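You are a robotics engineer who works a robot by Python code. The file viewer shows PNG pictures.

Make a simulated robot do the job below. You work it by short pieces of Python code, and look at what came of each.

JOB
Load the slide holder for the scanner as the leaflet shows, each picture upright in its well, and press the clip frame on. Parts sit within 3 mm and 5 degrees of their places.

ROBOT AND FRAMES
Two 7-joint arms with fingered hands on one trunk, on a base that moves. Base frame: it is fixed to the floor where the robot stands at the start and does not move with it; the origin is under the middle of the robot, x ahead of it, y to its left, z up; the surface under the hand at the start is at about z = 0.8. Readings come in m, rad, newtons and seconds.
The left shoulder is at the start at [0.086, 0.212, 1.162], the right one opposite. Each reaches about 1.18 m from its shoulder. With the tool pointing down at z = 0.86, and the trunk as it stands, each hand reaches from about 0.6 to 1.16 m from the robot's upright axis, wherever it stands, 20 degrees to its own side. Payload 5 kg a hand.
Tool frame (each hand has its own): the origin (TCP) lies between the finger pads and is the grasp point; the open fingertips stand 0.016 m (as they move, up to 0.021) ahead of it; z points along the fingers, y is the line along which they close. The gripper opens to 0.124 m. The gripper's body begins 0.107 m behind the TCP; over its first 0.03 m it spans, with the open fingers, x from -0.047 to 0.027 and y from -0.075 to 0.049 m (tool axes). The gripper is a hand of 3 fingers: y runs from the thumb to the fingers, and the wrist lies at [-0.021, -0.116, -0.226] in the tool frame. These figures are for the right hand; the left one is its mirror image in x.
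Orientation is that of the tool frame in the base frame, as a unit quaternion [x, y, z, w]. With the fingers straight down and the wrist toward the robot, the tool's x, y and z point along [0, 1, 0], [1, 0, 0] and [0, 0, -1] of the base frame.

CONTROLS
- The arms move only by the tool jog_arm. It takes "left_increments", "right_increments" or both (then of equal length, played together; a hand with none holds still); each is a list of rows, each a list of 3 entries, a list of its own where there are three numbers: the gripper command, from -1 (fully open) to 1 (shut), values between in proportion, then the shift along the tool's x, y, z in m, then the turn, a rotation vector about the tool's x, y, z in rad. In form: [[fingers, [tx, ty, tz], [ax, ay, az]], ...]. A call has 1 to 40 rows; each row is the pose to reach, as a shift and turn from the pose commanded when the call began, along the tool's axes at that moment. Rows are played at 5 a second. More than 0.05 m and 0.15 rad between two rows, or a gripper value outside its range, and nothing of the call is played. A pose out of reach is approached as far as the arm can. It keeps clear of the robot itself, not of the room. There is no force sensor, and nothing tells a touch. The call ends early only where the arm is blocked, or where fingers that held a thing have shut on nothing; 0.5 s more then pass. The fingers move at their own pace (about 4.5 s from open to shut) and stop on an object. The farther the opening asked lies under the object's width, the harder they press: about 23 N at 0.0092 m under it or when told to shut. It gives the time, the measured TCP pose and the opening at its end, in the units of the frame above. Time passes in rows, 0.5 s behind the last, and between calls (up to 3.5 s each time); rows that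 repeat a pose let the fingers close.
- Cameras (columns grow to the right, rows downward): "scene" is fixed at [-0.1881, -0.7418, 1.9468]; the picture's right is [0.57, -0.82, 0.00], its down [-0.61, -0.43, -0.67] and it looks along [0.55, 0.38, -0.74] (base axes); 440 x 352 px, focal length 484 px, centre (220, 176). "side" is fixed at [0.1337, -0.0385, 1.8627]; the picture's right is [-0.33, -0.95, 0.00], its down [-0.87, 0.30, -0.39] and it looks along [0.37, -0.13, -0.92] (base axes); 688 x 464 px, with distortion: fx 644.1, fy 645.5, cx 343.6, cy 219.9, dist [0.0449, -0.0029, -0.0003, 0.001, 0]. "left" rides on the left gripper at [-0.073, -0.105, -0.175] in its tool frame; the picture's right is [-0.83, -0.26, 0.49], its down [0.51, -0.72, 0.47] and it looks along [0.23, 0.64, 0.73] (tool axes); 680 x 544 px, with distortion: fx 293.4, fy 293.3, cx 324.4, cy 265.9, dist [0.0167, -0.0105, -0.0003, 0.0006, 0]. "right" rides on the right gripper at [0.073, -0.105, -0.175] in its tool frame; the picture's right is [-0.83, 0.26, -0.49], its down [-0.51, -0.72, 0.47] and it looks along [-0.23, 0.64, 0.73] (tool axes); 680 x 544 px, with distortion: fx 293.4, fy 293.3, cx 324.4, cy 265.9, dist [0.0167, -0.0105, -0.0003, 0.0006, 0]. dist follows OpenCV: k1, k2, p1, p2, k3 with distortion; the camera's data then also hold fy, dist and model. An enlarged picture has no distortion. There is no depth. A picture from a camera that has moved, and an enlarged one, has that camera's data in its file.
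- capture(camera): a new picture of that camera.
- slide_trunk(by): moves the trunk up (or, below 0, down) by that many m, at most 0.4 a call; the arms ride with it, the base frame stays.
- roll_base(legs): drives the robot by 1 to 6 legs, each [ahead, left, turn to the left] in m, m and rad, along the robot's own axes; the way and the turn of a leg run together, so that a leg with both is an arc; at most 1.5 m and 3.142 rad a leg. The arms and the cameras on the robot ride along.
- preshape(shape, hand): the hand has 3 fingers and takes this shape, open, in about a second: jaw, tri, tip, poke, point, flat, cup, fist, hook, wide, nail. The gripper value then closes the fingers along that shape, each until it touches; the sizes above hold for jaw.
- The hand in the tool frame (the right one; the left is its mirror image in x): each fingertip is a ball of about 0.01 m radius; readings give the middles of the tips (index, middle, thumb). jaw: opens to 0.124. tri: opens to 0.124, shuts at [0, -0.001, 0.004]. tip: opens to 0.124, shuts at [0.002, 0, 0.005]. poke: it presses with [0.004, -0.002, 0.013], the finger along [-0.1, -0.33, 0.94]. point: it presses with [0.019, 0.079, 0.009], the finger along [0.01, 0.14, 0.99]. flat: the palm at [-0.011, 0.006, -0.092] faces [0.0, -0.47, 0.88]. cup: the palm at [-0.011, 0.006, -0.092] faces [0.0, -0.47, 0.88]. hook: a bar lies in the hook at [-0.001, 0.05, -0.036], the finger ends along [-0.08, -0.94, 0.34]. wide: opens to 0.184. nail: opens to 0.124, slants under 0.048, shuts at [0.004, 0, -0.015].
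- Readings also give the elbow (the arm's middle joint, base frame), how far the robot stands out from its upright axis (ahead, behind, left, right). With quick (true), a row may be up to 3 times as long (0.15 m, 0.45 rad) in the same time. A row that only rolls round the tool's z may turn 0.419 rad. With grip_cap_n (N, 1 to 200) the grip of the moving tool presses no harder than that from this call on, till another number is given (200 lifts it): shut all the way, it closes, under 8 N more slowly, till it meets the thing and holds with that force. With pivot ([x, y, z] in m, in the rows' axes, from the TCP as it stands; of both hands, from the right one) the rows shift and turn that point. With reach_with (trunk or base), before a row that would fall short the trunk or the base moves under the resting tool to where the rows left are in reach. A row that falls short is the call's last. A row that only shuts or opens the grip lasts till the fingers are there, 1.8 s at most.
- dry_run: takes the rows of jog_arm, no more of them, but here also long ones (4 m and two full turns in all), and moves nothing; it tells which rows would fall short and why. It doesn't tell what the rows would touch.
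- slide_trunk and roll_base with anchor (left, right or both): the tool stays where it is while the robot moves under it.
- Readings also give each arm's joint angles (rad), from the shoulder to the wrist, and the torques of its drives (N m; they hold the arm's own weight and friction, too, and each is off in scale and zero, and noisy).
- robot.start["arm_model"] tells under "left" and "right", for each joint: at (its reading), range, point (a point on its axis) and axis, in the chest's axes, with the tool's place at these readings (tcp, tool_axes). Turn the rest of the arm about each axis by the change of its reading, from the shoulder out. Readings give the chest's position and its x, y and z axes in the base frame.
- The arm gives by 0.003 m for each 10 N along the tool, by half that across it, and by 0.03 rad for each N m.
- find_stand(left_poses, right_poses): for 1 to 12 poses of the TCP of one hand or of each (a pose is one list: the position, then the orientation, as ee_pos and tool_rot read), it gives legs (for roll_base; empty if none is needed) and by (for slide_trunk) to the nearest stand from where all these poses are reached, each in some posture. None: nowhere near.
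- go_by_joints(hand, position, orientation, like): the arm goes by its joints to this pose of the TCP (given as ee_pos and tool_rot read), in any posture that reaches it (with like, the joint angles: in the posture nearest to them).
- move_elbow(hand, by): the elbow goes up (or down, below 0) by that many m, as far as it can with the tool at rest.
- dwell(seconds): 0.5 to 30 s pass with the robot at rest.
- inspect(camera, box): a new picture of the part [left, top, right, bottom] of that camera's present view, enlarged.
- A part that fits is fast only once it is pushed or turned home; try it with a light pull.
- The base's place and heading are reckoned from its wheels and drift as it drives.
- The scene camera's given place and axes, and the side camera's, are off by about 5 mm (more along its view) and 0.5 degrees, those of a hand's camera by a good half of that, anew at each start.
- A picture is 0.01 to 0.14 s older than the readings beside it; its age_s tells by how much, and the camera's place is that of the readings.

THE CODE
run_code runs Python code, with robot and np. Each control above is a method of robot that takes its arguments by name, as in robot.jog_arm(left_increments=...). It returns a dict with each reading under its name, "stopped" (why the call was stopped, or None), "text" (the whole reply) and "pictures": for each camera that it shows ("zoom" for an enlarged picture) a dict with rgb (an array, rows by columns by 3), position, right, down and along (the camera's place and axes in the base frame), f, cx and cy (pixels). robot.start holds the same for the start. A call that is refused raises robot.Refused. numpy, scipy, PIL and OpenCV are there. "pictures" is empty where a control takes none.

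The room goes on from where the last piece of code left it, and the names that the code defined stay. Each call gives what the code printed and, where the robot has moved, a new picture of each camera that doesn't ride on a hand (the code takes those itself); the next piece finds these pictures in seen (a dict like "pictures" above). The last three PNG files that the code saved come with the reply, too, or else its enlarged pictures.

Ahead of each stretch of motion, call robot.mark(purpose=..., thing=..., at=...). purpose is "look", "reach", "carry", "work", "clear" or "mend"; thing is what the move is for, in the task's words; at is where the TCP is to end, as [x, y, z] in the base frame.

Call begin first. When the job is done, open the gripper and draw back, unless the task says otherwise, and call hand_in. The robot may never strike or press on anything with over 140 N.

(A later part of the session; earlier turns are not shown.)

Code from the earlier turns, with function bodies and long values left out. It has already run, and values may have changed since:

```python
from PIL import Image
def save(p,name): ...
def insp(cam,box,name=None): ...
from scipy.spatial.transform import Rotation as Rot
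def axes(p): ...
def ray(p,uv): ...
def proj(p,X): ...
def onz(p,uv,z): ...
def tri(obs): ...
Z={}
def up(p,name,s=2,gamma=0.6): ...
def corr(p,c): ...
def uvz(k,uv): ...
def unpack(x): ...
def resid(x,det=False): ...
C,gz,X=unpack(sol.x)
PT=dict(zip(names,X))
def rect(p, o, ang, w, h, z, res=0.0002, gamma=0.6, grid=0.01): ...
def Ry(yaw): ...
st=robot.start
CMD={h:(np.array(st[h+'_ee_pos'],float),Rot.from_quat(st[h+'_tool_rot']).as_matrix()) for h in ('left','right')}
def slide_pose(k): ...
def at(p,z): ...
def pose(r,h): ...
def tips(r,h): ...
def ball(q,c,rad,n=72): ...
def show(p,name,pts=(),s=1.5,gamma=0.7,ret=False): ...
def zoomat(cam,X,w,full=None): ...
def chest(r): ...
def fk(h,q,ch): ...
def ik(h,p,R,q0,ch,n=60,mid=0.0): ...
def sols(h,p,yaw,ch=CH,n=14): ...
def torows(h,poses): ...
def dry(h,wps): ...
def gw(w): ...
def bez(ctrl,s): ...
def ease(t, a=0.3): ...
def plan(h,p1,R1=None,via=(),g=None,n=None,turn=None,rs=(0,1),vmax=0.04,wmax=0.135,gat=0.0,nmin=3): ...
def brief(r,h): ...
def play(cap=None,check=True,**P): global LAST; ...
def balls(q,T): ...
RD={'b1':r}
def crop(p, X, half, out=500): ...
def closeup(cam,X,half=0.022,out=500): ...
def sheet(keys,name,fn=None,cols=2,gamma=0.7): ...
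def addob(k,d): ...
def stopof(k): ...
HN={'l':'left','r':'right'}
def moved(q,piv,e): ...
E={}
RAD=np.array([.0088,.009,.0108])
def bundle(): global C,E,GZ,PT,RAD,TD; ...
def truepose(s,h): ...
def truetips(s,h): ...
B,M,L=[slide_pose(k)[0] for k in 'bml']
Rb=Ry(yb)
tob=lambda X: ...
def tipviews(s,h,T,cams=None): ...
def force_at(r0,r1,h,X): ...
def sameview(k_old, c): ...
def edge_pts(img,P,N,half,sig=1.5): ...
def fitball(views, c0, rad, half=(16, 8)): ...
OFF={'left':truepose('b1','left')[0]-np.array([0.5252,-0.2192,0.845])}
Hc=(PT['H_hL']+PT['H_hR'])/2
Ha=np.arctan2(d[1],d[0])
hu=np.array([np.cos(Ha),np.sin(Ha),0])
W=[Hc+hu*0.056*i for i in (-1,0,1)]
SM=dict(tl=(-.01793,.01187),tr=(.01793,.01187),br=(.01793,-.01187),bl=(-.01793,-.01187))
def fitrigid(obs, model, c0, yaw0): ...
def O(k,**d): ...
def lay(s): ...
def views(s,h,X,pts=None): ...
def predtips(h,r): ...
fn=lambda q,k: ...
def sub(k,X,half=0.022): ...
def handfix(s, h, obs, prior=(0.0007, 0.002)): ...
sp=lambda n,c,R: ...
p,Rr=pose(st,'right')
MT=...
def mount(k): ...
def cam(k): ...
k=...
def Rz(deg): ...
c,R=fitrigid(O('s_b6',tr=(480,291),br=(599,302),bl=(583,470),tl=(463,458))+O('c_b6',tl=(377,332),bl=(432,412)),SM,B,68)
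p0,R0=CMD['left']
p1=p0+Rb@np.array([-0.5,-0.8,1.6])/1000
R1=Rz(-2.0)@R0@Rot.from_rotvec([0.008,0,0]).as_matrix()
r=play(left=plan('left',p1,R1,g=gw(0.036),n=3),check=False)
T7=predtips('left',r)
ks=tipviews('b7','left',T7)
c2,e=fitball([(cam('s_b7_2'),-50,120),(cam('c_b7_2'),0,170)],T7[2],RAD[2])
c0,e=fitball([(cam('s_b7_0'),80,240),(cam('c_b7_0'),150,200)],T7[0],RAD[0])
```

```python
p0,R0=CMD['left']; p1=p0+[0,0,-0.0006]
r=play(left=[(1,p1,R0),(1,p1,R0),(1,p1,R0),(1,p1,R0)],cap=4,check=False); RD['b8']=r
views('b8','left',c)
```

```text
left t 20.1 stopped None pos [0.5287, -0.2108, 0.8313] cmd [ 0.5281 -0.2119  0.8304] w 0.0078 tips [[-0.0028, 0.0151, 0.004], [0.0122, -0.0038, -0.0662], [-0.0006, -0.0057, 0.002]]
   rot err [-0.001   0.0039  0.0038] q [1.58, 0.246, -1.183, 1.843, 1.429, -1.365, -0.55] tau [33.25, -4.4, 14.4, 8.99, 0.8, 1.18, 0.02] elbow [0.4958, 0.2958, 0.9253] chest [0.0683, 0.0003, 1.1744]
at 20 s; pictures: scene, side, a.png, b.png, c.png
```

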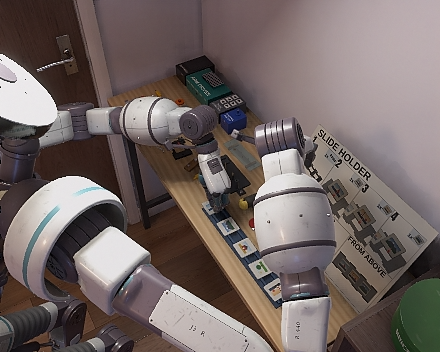

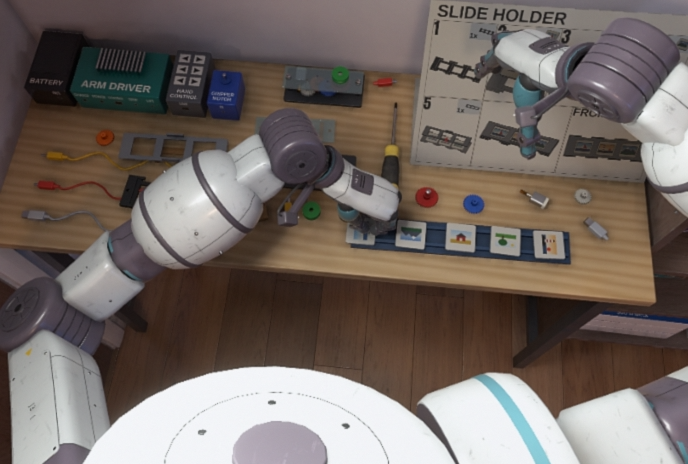

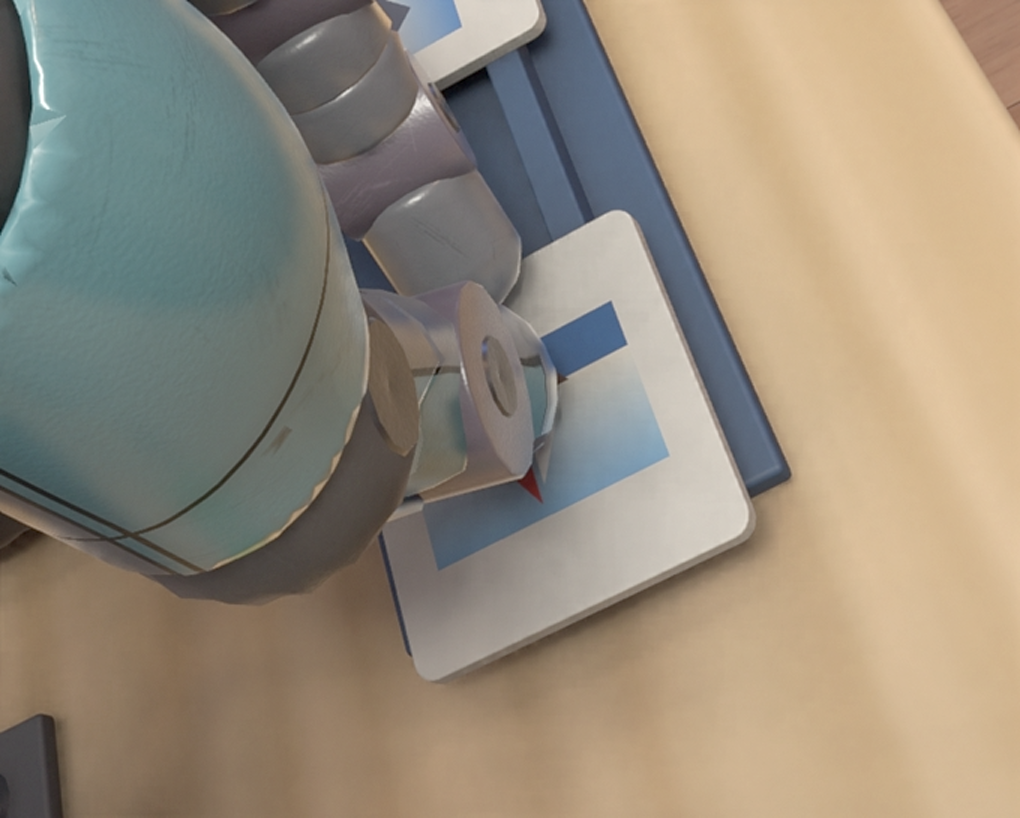

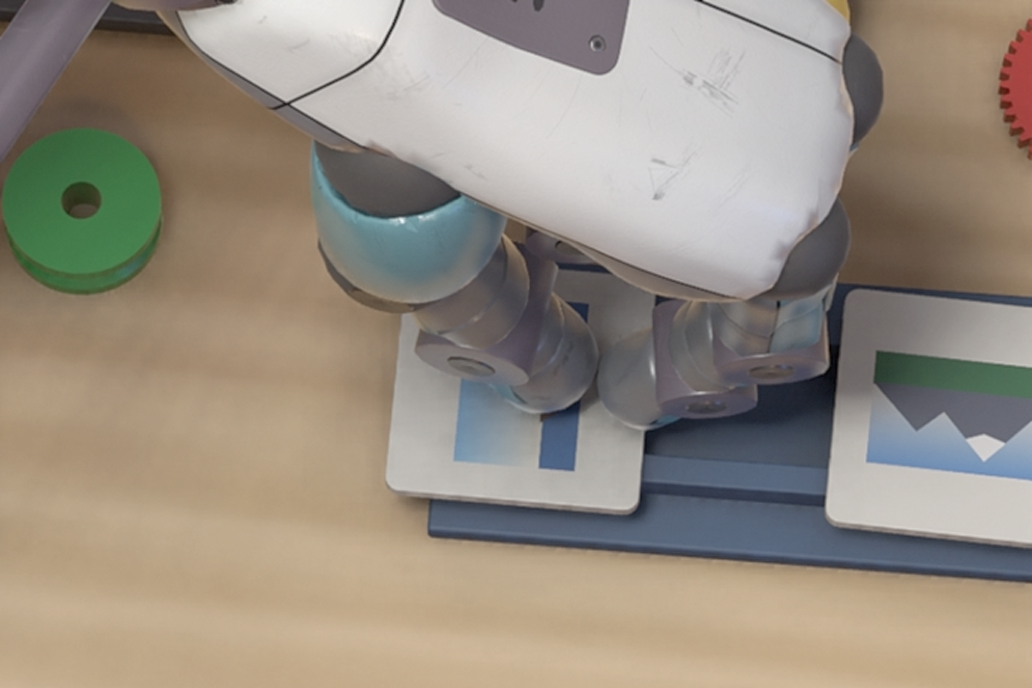

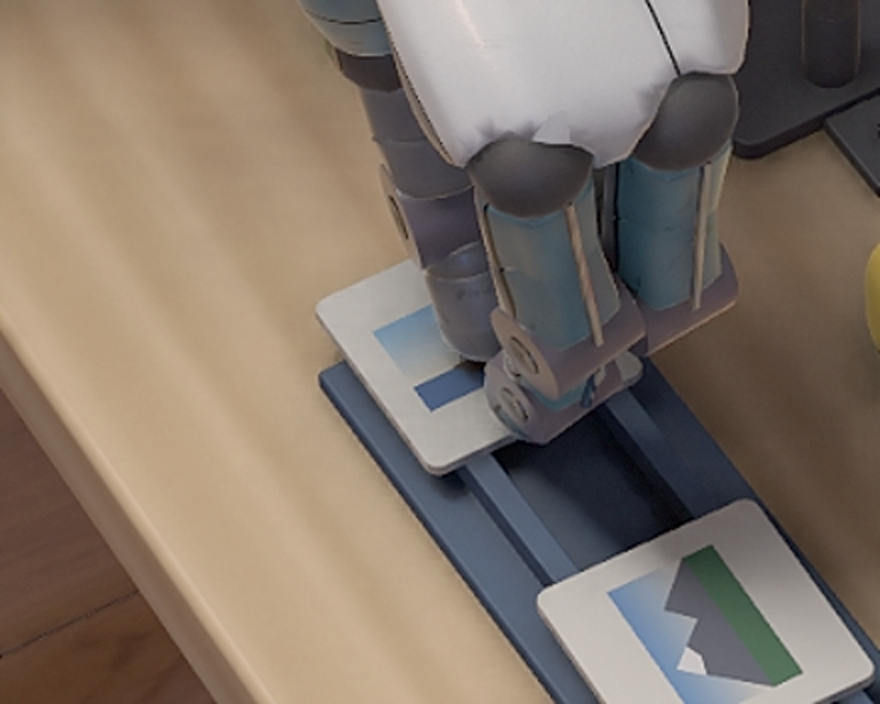

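```python
cA=onz(cam('s_b8'),[uvz('s_b8',u) for u in [(454,460),(575,472),(589,304)]],GZ['S'])
c=(cA[0]+cA[2])/2; ux=cA[2]-cA[1]; vy=cA[0]-cA[1]; w_=vy+np.array([-ux[1],ux[0],0]); yaw=np.degrees(np.arctan2(w_[1],w_[0])); R=Rz(yaw-90); print(c,tob(c),yaw)
p0,R0=CMD['left']; OFF['left']=np.array([0.0004,0.0013,-0.001])
R1=Ry(np.radians(yaw-180))@Rot.from_rotvec([-0.034,0,0]).as_matrix()
p1=c+R@[0,-0.001,0]+[0,0,0.0047+0.0145]-OFF['left']; print(p1-p0)
go=gw(0.059); up1=p0+R@[0,-0.0015,0.0015]; up2=p0+R@[0,-0.0015,0.0045]
ps=[(1,up1,R0),(1,up2,R0)]
for s in (0,0.05,0.15,0.3,0.5,0.7,0.85,0.95,1,1):
    pp=up2+(p1-up2)*s; pp[2]=max(pp[2],up2[2]) if s<0.9 else pp[2]
    ps.append((go,pp,Rot.from_rotvec(Rot.from_matrix(R1@R0.T).as_rotvec()*s**3).as_matrix()@R0))
r=play(left=ps,check=False); RD['b9']=r
T9=predtips('left',r); ks=tipviews('b9','left',T9)
c2,e=fitball([(cam('s_b9_2'),-50,120),(cam('c_b9_2'),0,170)],T9[2],RAD[2]); print('thumb',(c2-c)@R*1000,e,(c2-T9[2])*1000)
c0,e=fitball([(cam('s_b9_0'),80,240),(cam('c_b9_0'),150,200)],T9[0],RAD[0]); print('index',(c0-c)@R*1000,e,(c0-T9[0])*1000)
views('b9','left',c,lambda q:[ball(q,c0,RAD[0],36),ball(q,c2,RAD[2],36),proj(q,[sp(n,c,R) for n in SM])])
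```

```text
[ 0.5313 -0.2016  0.8141] [ -0.847  -19.8658   0.3503] 65.42165209476848
[0.0025 0.0081 0.0039]
left t 23.4 stopped None pos [0.5292, -0.2033, 0.8344] cmd [ 0.5305 -0.2038  0.8343] w 0.058 tips [[-0.0002, 0.0388, 0.0051], [0.0128, -0.0038, -0.0566], [0.0005, -0.0401, 0.0026]]
   rot err [-0.001  -0.001   0.0036] q [1.564, 0.269, -1.159, 1.852, 1.461, -1.353, -0.592] tau [34.19, -4.59, 14.49, 8.88, 0.88, 1.23, 0.03] elbow [0.4889, 0.3075, 0.9221] chest [0.0684, 0.0005, 1.1744]
thumb [-0.6741 38.9594 15.6561] 0.12740967391476618 [-1.0798  0.462   0.4177]
index [ -0.8667 -40.9389  16.3847] 0.060801733197959035 [-1.0172 -0.6211  0.9628]
at 23 s; pictures: scene, side, a.png, b.png, c.png
```

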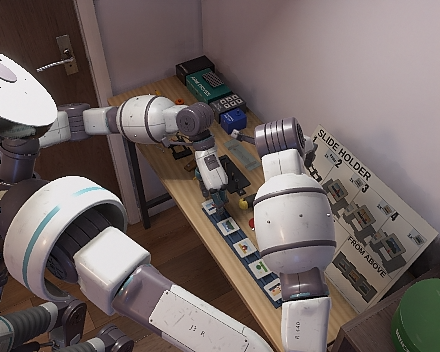

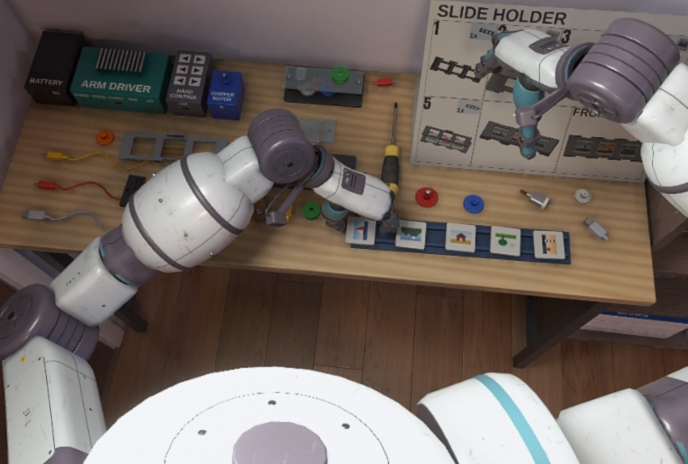

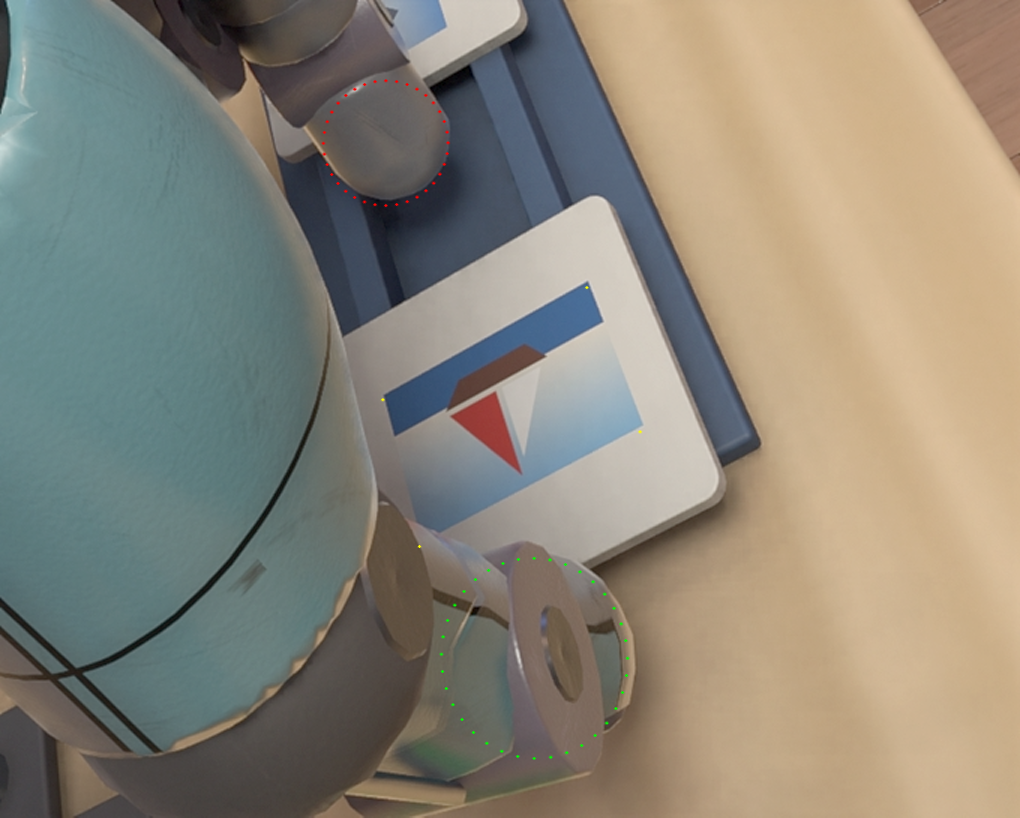

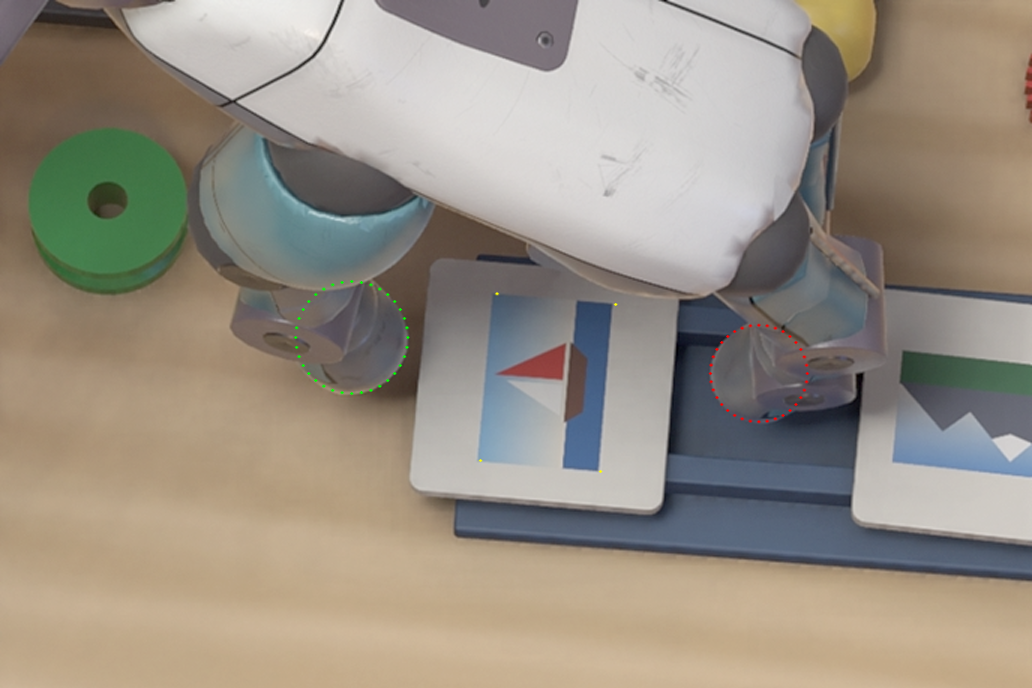

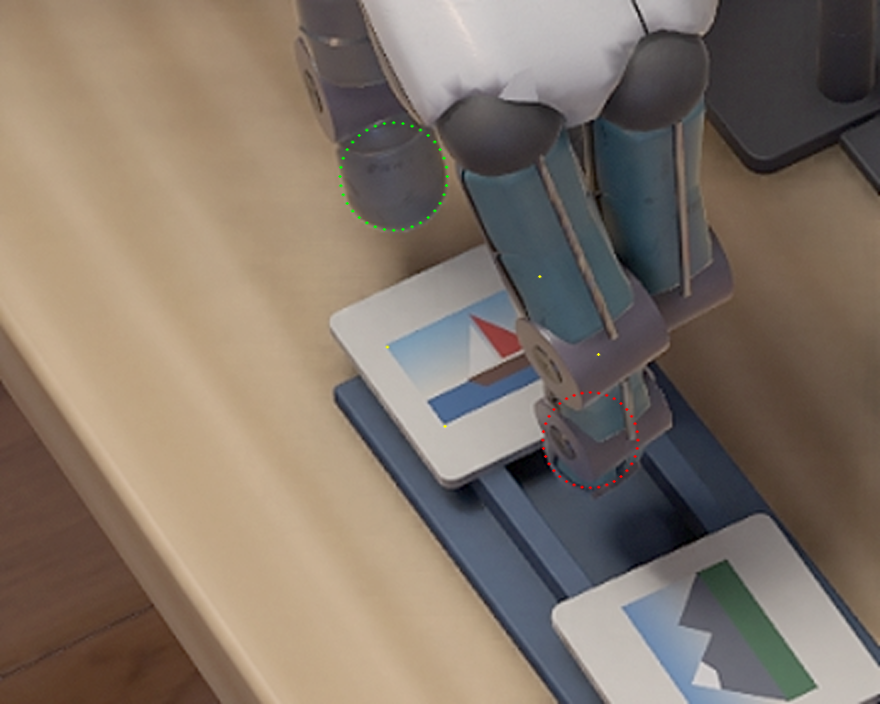

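```python
p0,R0=CMD['left']; OFF['left']=np.array([-0.0006,0.0013,-0.0004])
p1=p0+R@[0.00075,0,-0.0154]; R1=R0@Rot.from_rotvec([-0.008,0,0]).as_matrix()
r=play(left=plan('left',p1,R1,n=5),check=False); RD['b10']=r
T9=predtips('left',r); ks=tipviews('b10','left',T9)
c2,e=fitball([(cam('s_b10_2'),-50,120),(cam('c_b10_2'),0,170)],T9[2],RAD[2]); print('thumb',(c2-c)@R*1000,e,(c2-T9[2])*1000)
c0,e=fitball([(cam('s_b10_0'),80,240),(cam('c_b10_0'),150,200)],T9[0],RAD[0]); print('index',(c0-c)@R*1000,e,(c0-T9[0])*1000)
print(force_at(RD['b9'],r,'left',c0)); sheet(ks[:4],'a.png',fn,gamma=0.6)
```

```text
left t 24.7 stopped None pos [0.531, -0.2032, 0.819] cmd [ 0.5312 -0.2041  0.8189] w 0.058 tips [[-0.0002, 0.0388, 0.0051], [0.0128, -0.0038, -0.0566], [0.0005, -0.0401, 0.0026]]
   rot err [0.0032 0.0005 0.0035] q [1.543, 0.272, -1.164, 1.84, 1.454, -1.339, -0.614] tau [31.98, -3.92, 13.33, 8.44, 0.75, 0.98, -0.02] elbow [0.4847, 0.3063, 0.9137] chest [0.0682, 0.0003, 1.1745]
thumb [ 0.5558 39.1981 -0.6547] 0.07856067112030612 [ 0.4696  0.5094 -0.7733]
index [  0.2533 -40.8043   1.0184] 0.06588734262366093 [ 0.3873 -0.6263  0.0848]
(array([0.5858, 0.5459, 2.8524]), array([ 1.5613, -0.9469, -0.9199,  0.057 , -0.3474, -0.2268,  0.9633]))
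at 25 s; pictures: scene, side, a.png
```

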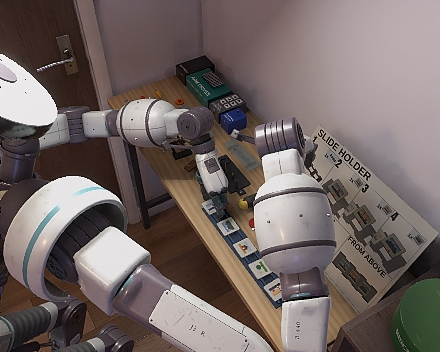

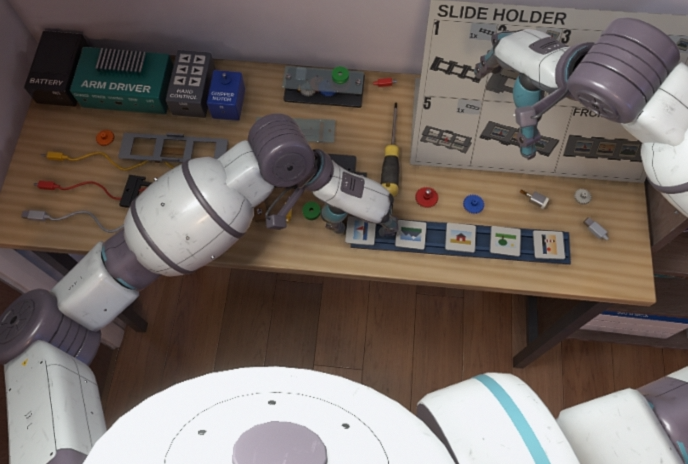

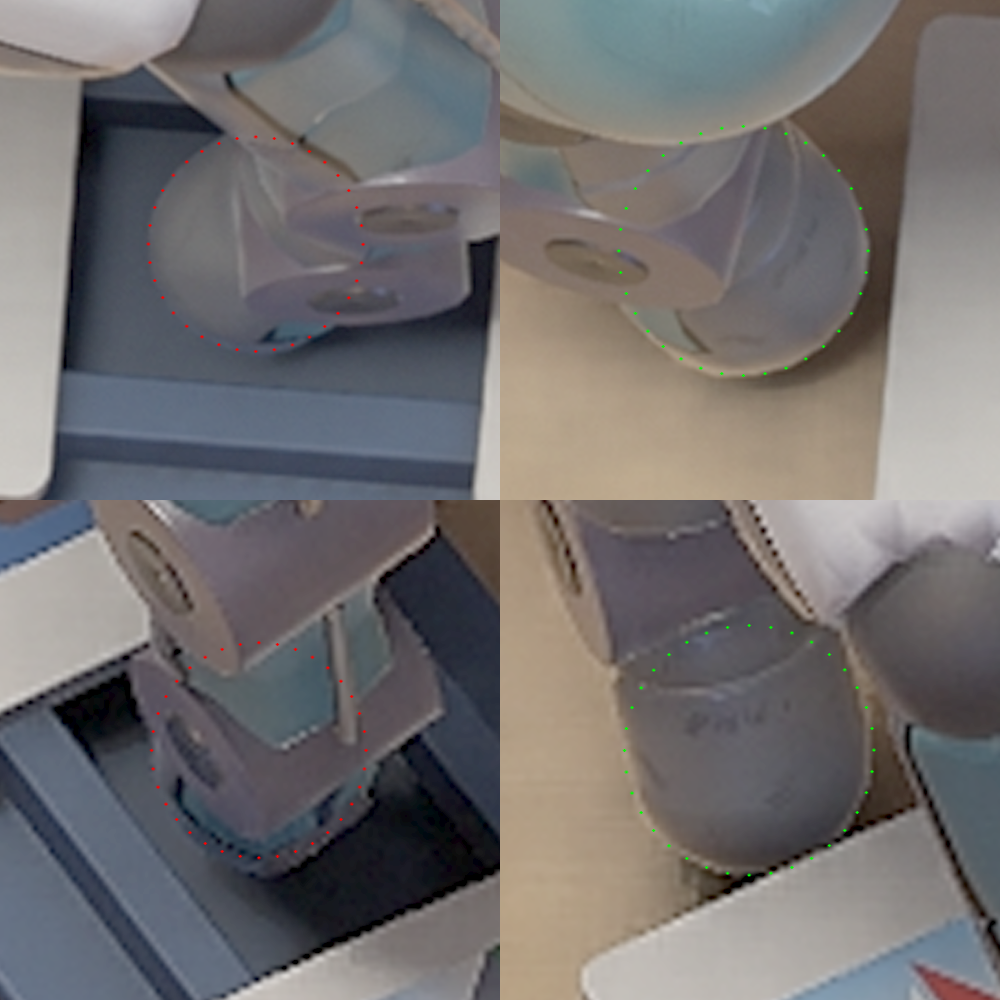

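```python
p0,R0=CMD['left']; p1=p0+R@[-0.0003,0,0.0008]
r=play(left=[(1,p1,R0)]*4,cap=4,check=False); RD['b11']=r
T9=predtips('left',r); ks=tipviews('b11','left',T9)
c2,e=fitball([(cam('s_b11_2'),-50,120),(cam('c_b11_2'),0,170)],T9[2],RAD[2]); print('thumb',(c2-c)@R*1000,e,(c2-T9[2])*1000)
c0,e=fitball([(cam('s_b11_0'),80,240),(cam('c_b11_0'),150,200)],T9[0],RAD[0]); print('index',(c0-c)@R*1000,e,(c0-T9[0])*1000)
print(force_at(RD['b9'],r,'left',c0))
views('b11','left',c,lambda q:[ball(q,c0,RAD[0],36),ball(q,c2,RAD[2],36),proj(q,[sp(n,c,R) for n in SM])])
```

```text
left t 26.4 stopped None pos [0.53, -0.2048, 0.8202] cmd [ 0.5309 -0.204   0.8197] w 0.0468 tips [[-0.0003, 0.033, 0.0051], [0.0128, -0.0059, -0.0647], [-0.0005, -0.0331, 0.0032]]
   rot err [-0.0003  0.0032  0.0016] q [1.543, 0.272, -1.164, 1.84, 1.454, -1.339, -0.614] tau [32.49, -3.88, 13.64, 8.66, 0.66, 0.86, -0.04] elbow [0.4847, 0.3063, 0.9137] chest [0.0682, 0.0003, 1.1744]
thumb [-0.692 31.739  1.846] 0.14686256631778022 [0.3341 0.0875 1.2329]
index [ -0.3643 -35.3677   1.4041] 0.07592487063013635 [ 0.0404 -0.8616 -0.0859]
(array([ 0.1502, -0.2971,  2.4179]), array([ 1.2103, -0.002 , -0.8897, -0.8133, -0.0457, -0.0055,  1.2792]))
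at 26 s; pictures: scene, side, a.png, b.png, c.png
```

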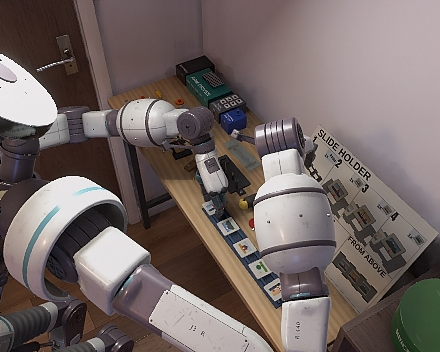

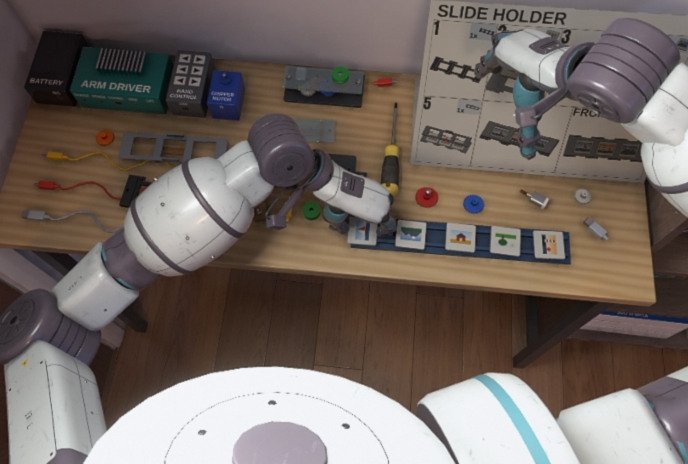

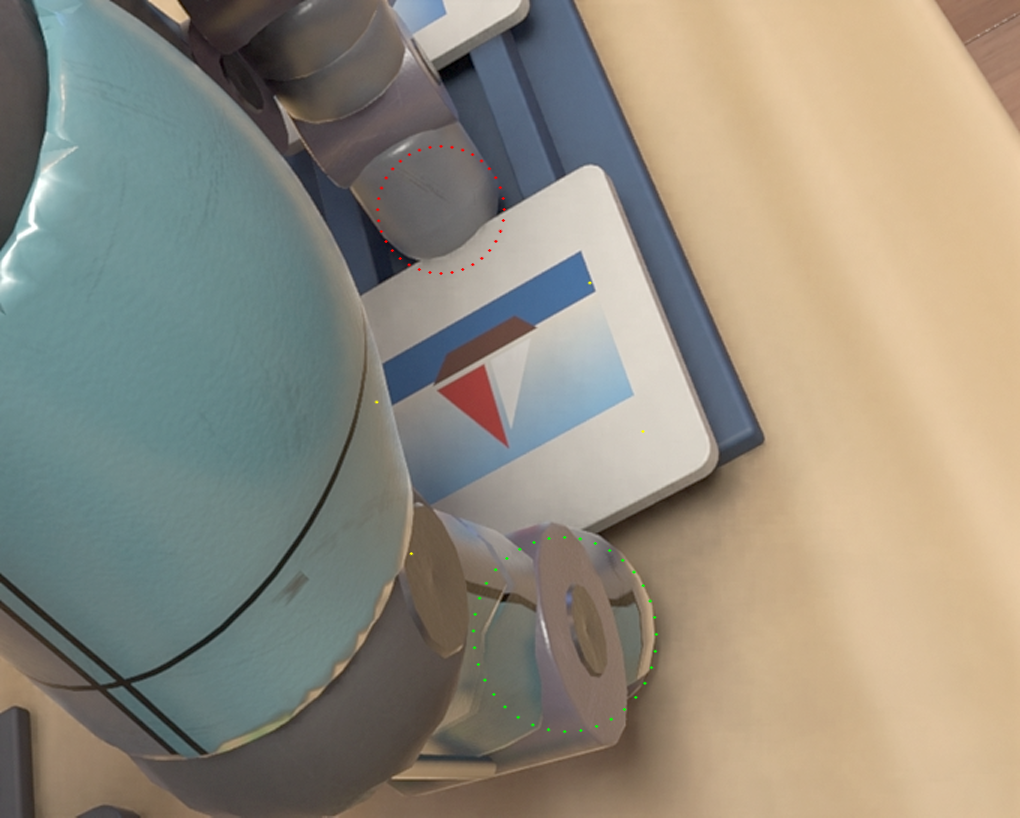

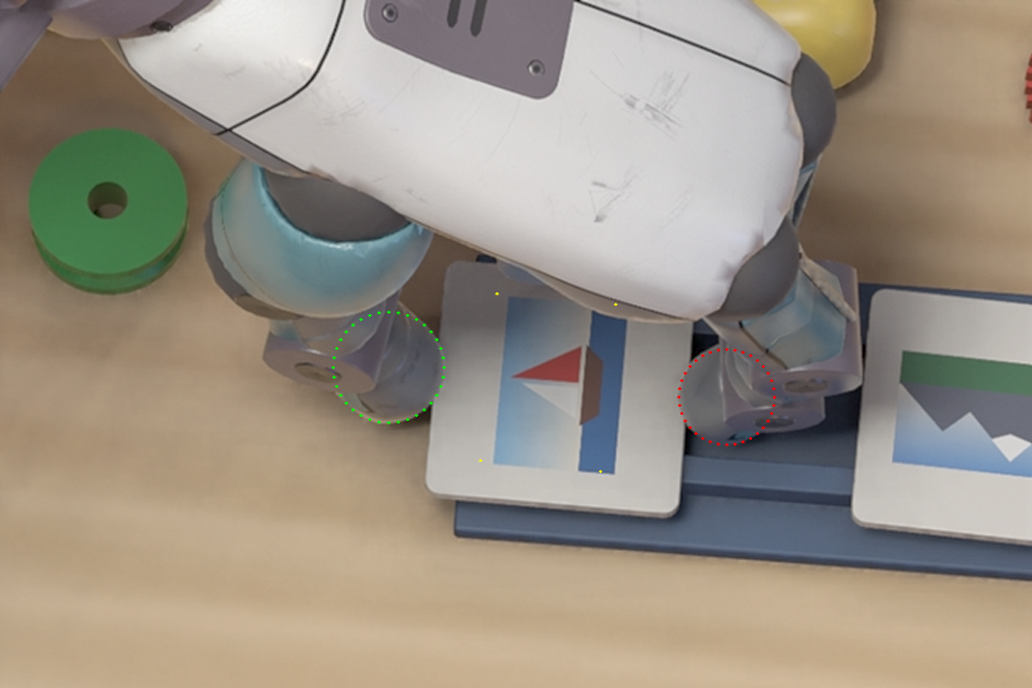

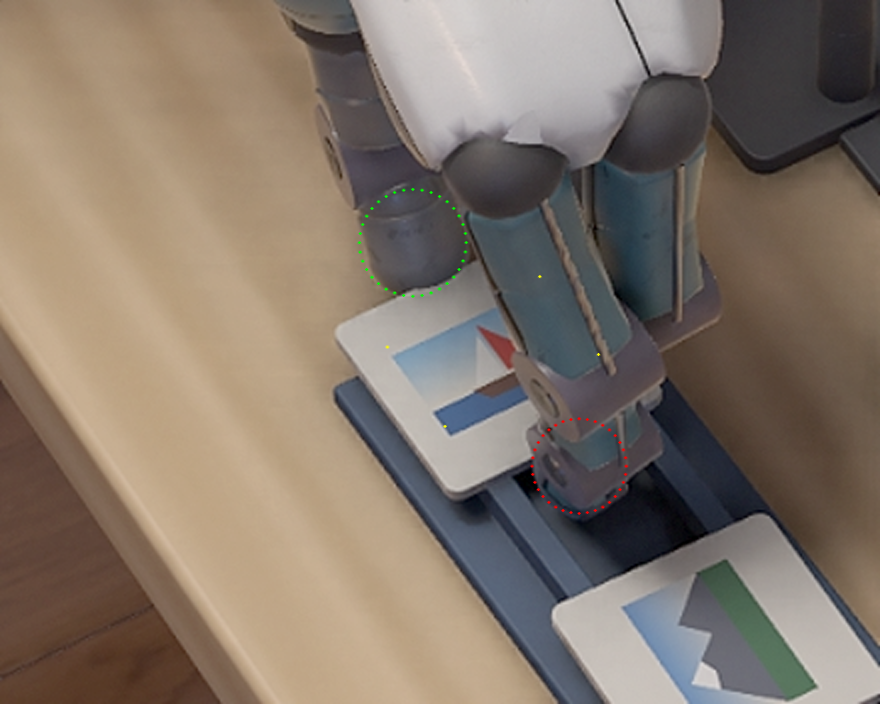

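```python
def holder():
    global Hc,Ha,hu,hv,W,RH
    Hc=(PT['H_hL']+PT['H_hR'])/2; d=PT['H_hR']-PT['H_hL']; Ha=np.arctan2(d[1],d[0]); RH=Rz(np.degrees(Ha)); hu=RH[:,0]; hv=RH[:,1]; W=[Hc+hu*0.056*i for i in (-1,0,1)]
holder()
robot.mark(purpose='carry',thing='boat slide',at=[float(W[0][0]),float(W[0][1]),0.818])
p0,R0=CMD['left']
r=play(left=[(1,p0+[0,0,z],R0) for z in (0.002,0.006,0.009)],check=False); RD['b12']=r
Image.fromarray(np.vstack([np.hstack([Z[k]['rgb'] for k in ('l_b11_0','l_b11_2')]),np.hstack([sameview(k,'left') for k in ('l_b11_0','l_b11_2')])])).save('d.png')
views('b12','left',c)
```

```text
left t 27.3 stopped None pos [0.53, -0.2028, 0.8301] cmd [ 0.5309 -0.204   0.8287] w 0.0467 tips [[-0.0003, 0.033, 0.0051], [0.0134, -0.0042, -0.0661], [-0.0005, -0.0331, 0.0032]]
   rot err [0.0013 0.0009 0.0035] q [1.553, 0.271, -1.157, 1.845, 1.461, -1.349, -0.604] tau [33.28, -4.86, 14.5, 8.95, 1.0, 1.1, 0.06] elbow [0.485, 0.3104, 0.9164] chest [0.0683, 0.0003, 1.1744]
at 27 s; pictures: scene, side, a.png, b.png, c.png
```

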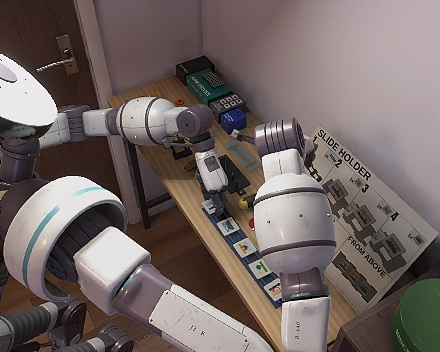

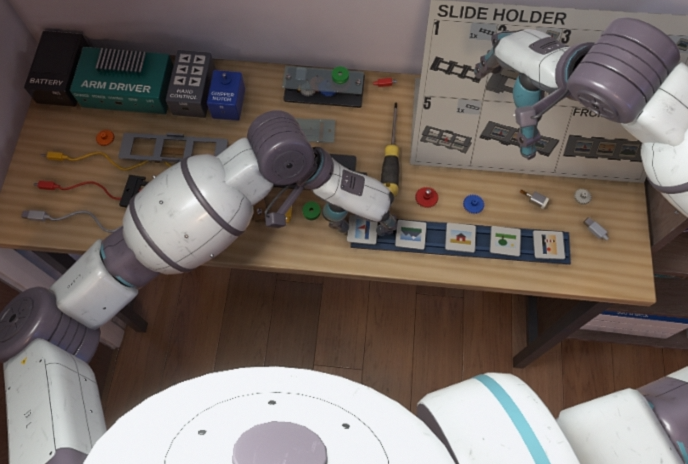

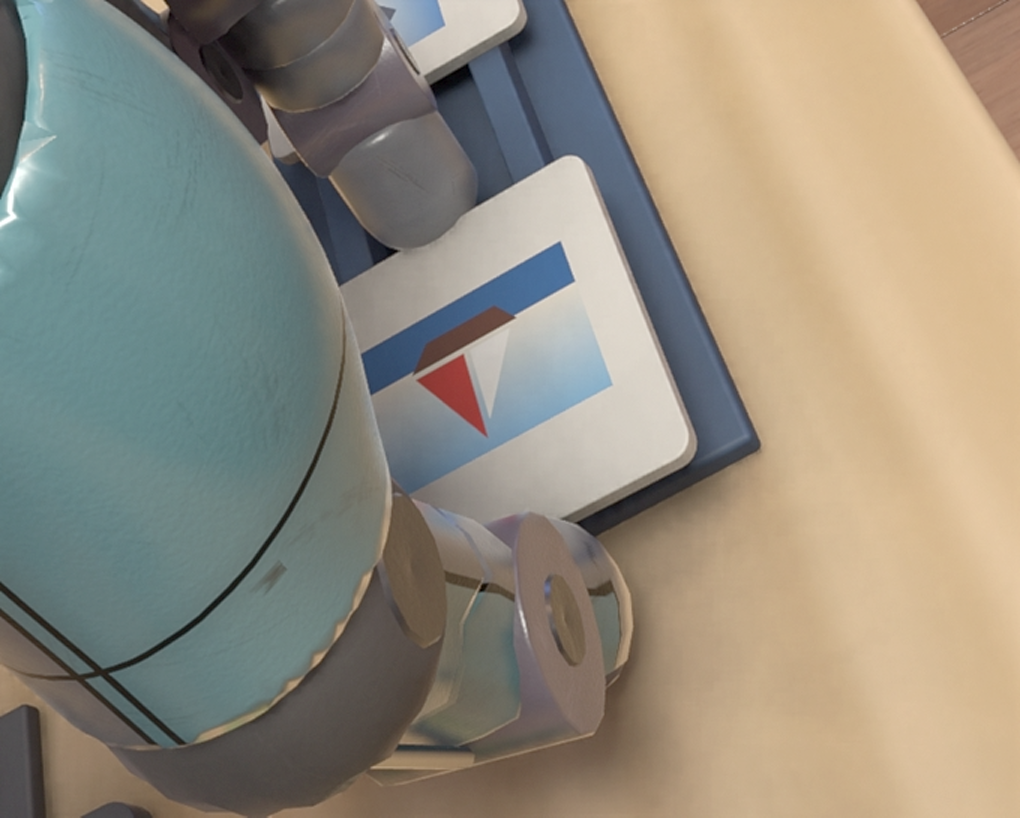

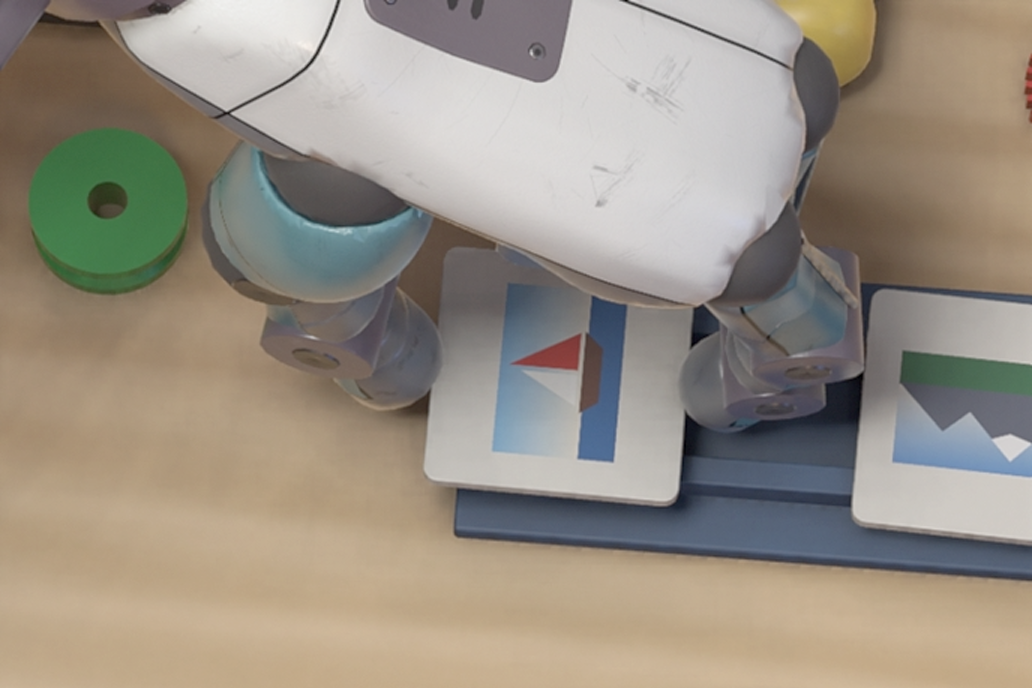

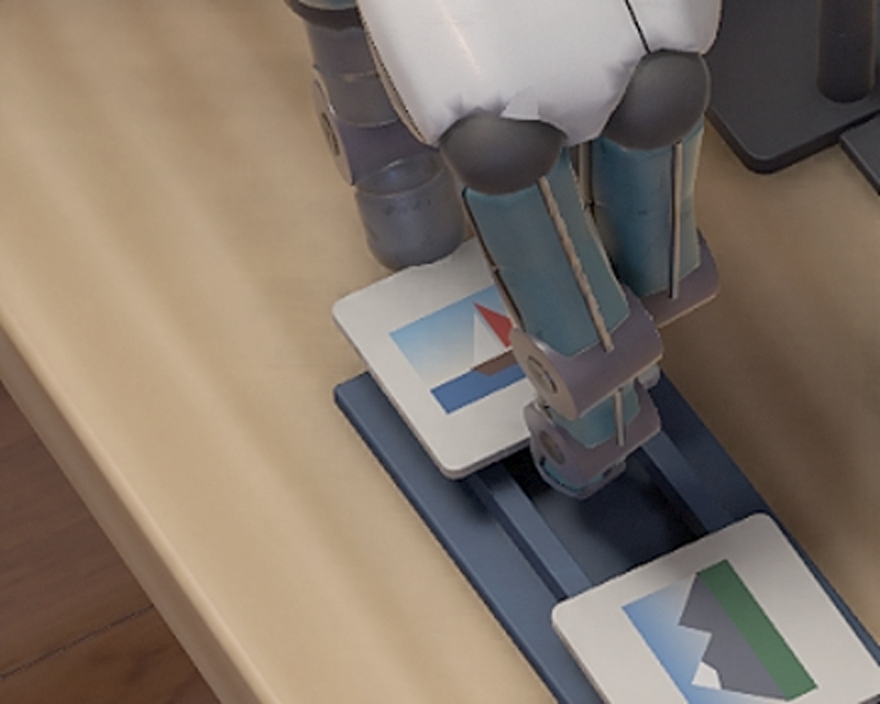

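View /workdir/runs/start0/d.png

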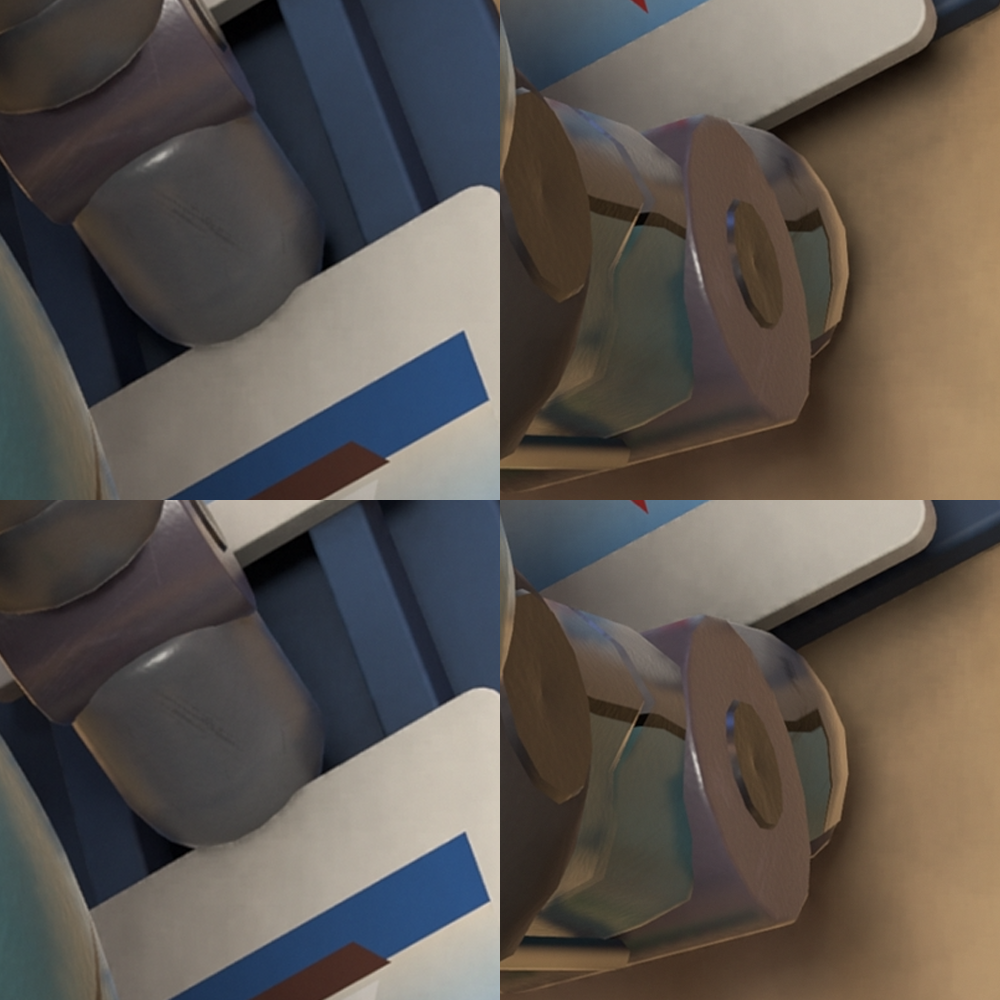

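```python
c,R=fitrigid(O('s_b12',tr=(508,282),bl=(613,462),tl=(492,451))+O('c_b12',tl=(389,333),bl=(447,413)),SM,c,65)
def carry_target(h,c,R,ct,Rt):
    p0,R0=CMD[h]; D=Rt@R.T
    return ct+D@(p0+OFF[h]-c)-OFF[h],D@R0
Rl=Rz(np.degrees(np.arctan2(R[1,1],R[0,1]))-90)
p1,R1=carry_target('left',c,Rl,W[0]+[0,0,0.021],RH); p0=CMD['left'][0]
ps=plan('left',p1,R1,via=[p0+[0,0,0.07],p1+[0,0,0.07]],rs=(0.08,0.92),vmax=0.035,wmax=0.12); print(len(ps),p1)
r=play(left=ps); RD['b13']=r
views('b13','left',W[0]+[0,0,0.01],lambda q:[proj(q,list(PT.values()))])
```

```text
c [ 0.5298 -0.2034  0.8216] yaw 65.60 x-axis rise 0.86 y-axis rise 0.50 deg max res 0.19
24 [0.7286 0.1357 0.8367]
left t 32.2 stopped None pos [0.7285, 0.1366, 0.8363] cmd [0.7286 0.1357 0.8367] w 0.0467 tips [[-0.0003, 0.033, 0.0051], [0.0134, -0.0042, -0.0661], [-0.0005, -0.0331, 0.0032]]
   rot err [ 0.0017 -0.0031  0.0019] q [2.203, 0.403, -1.925, 1.339, 1.983, -1.904, -2.73] tau [42.98, -0.57, 14.26, -0.78, 0.37, -1.11, 0.08] elbow [0.5362, 0.3681, 1.1841] chest [0.0684, -0.0, 1.174]
at 32 s; pictures: scene, side, a.png, b.png, c.png
```

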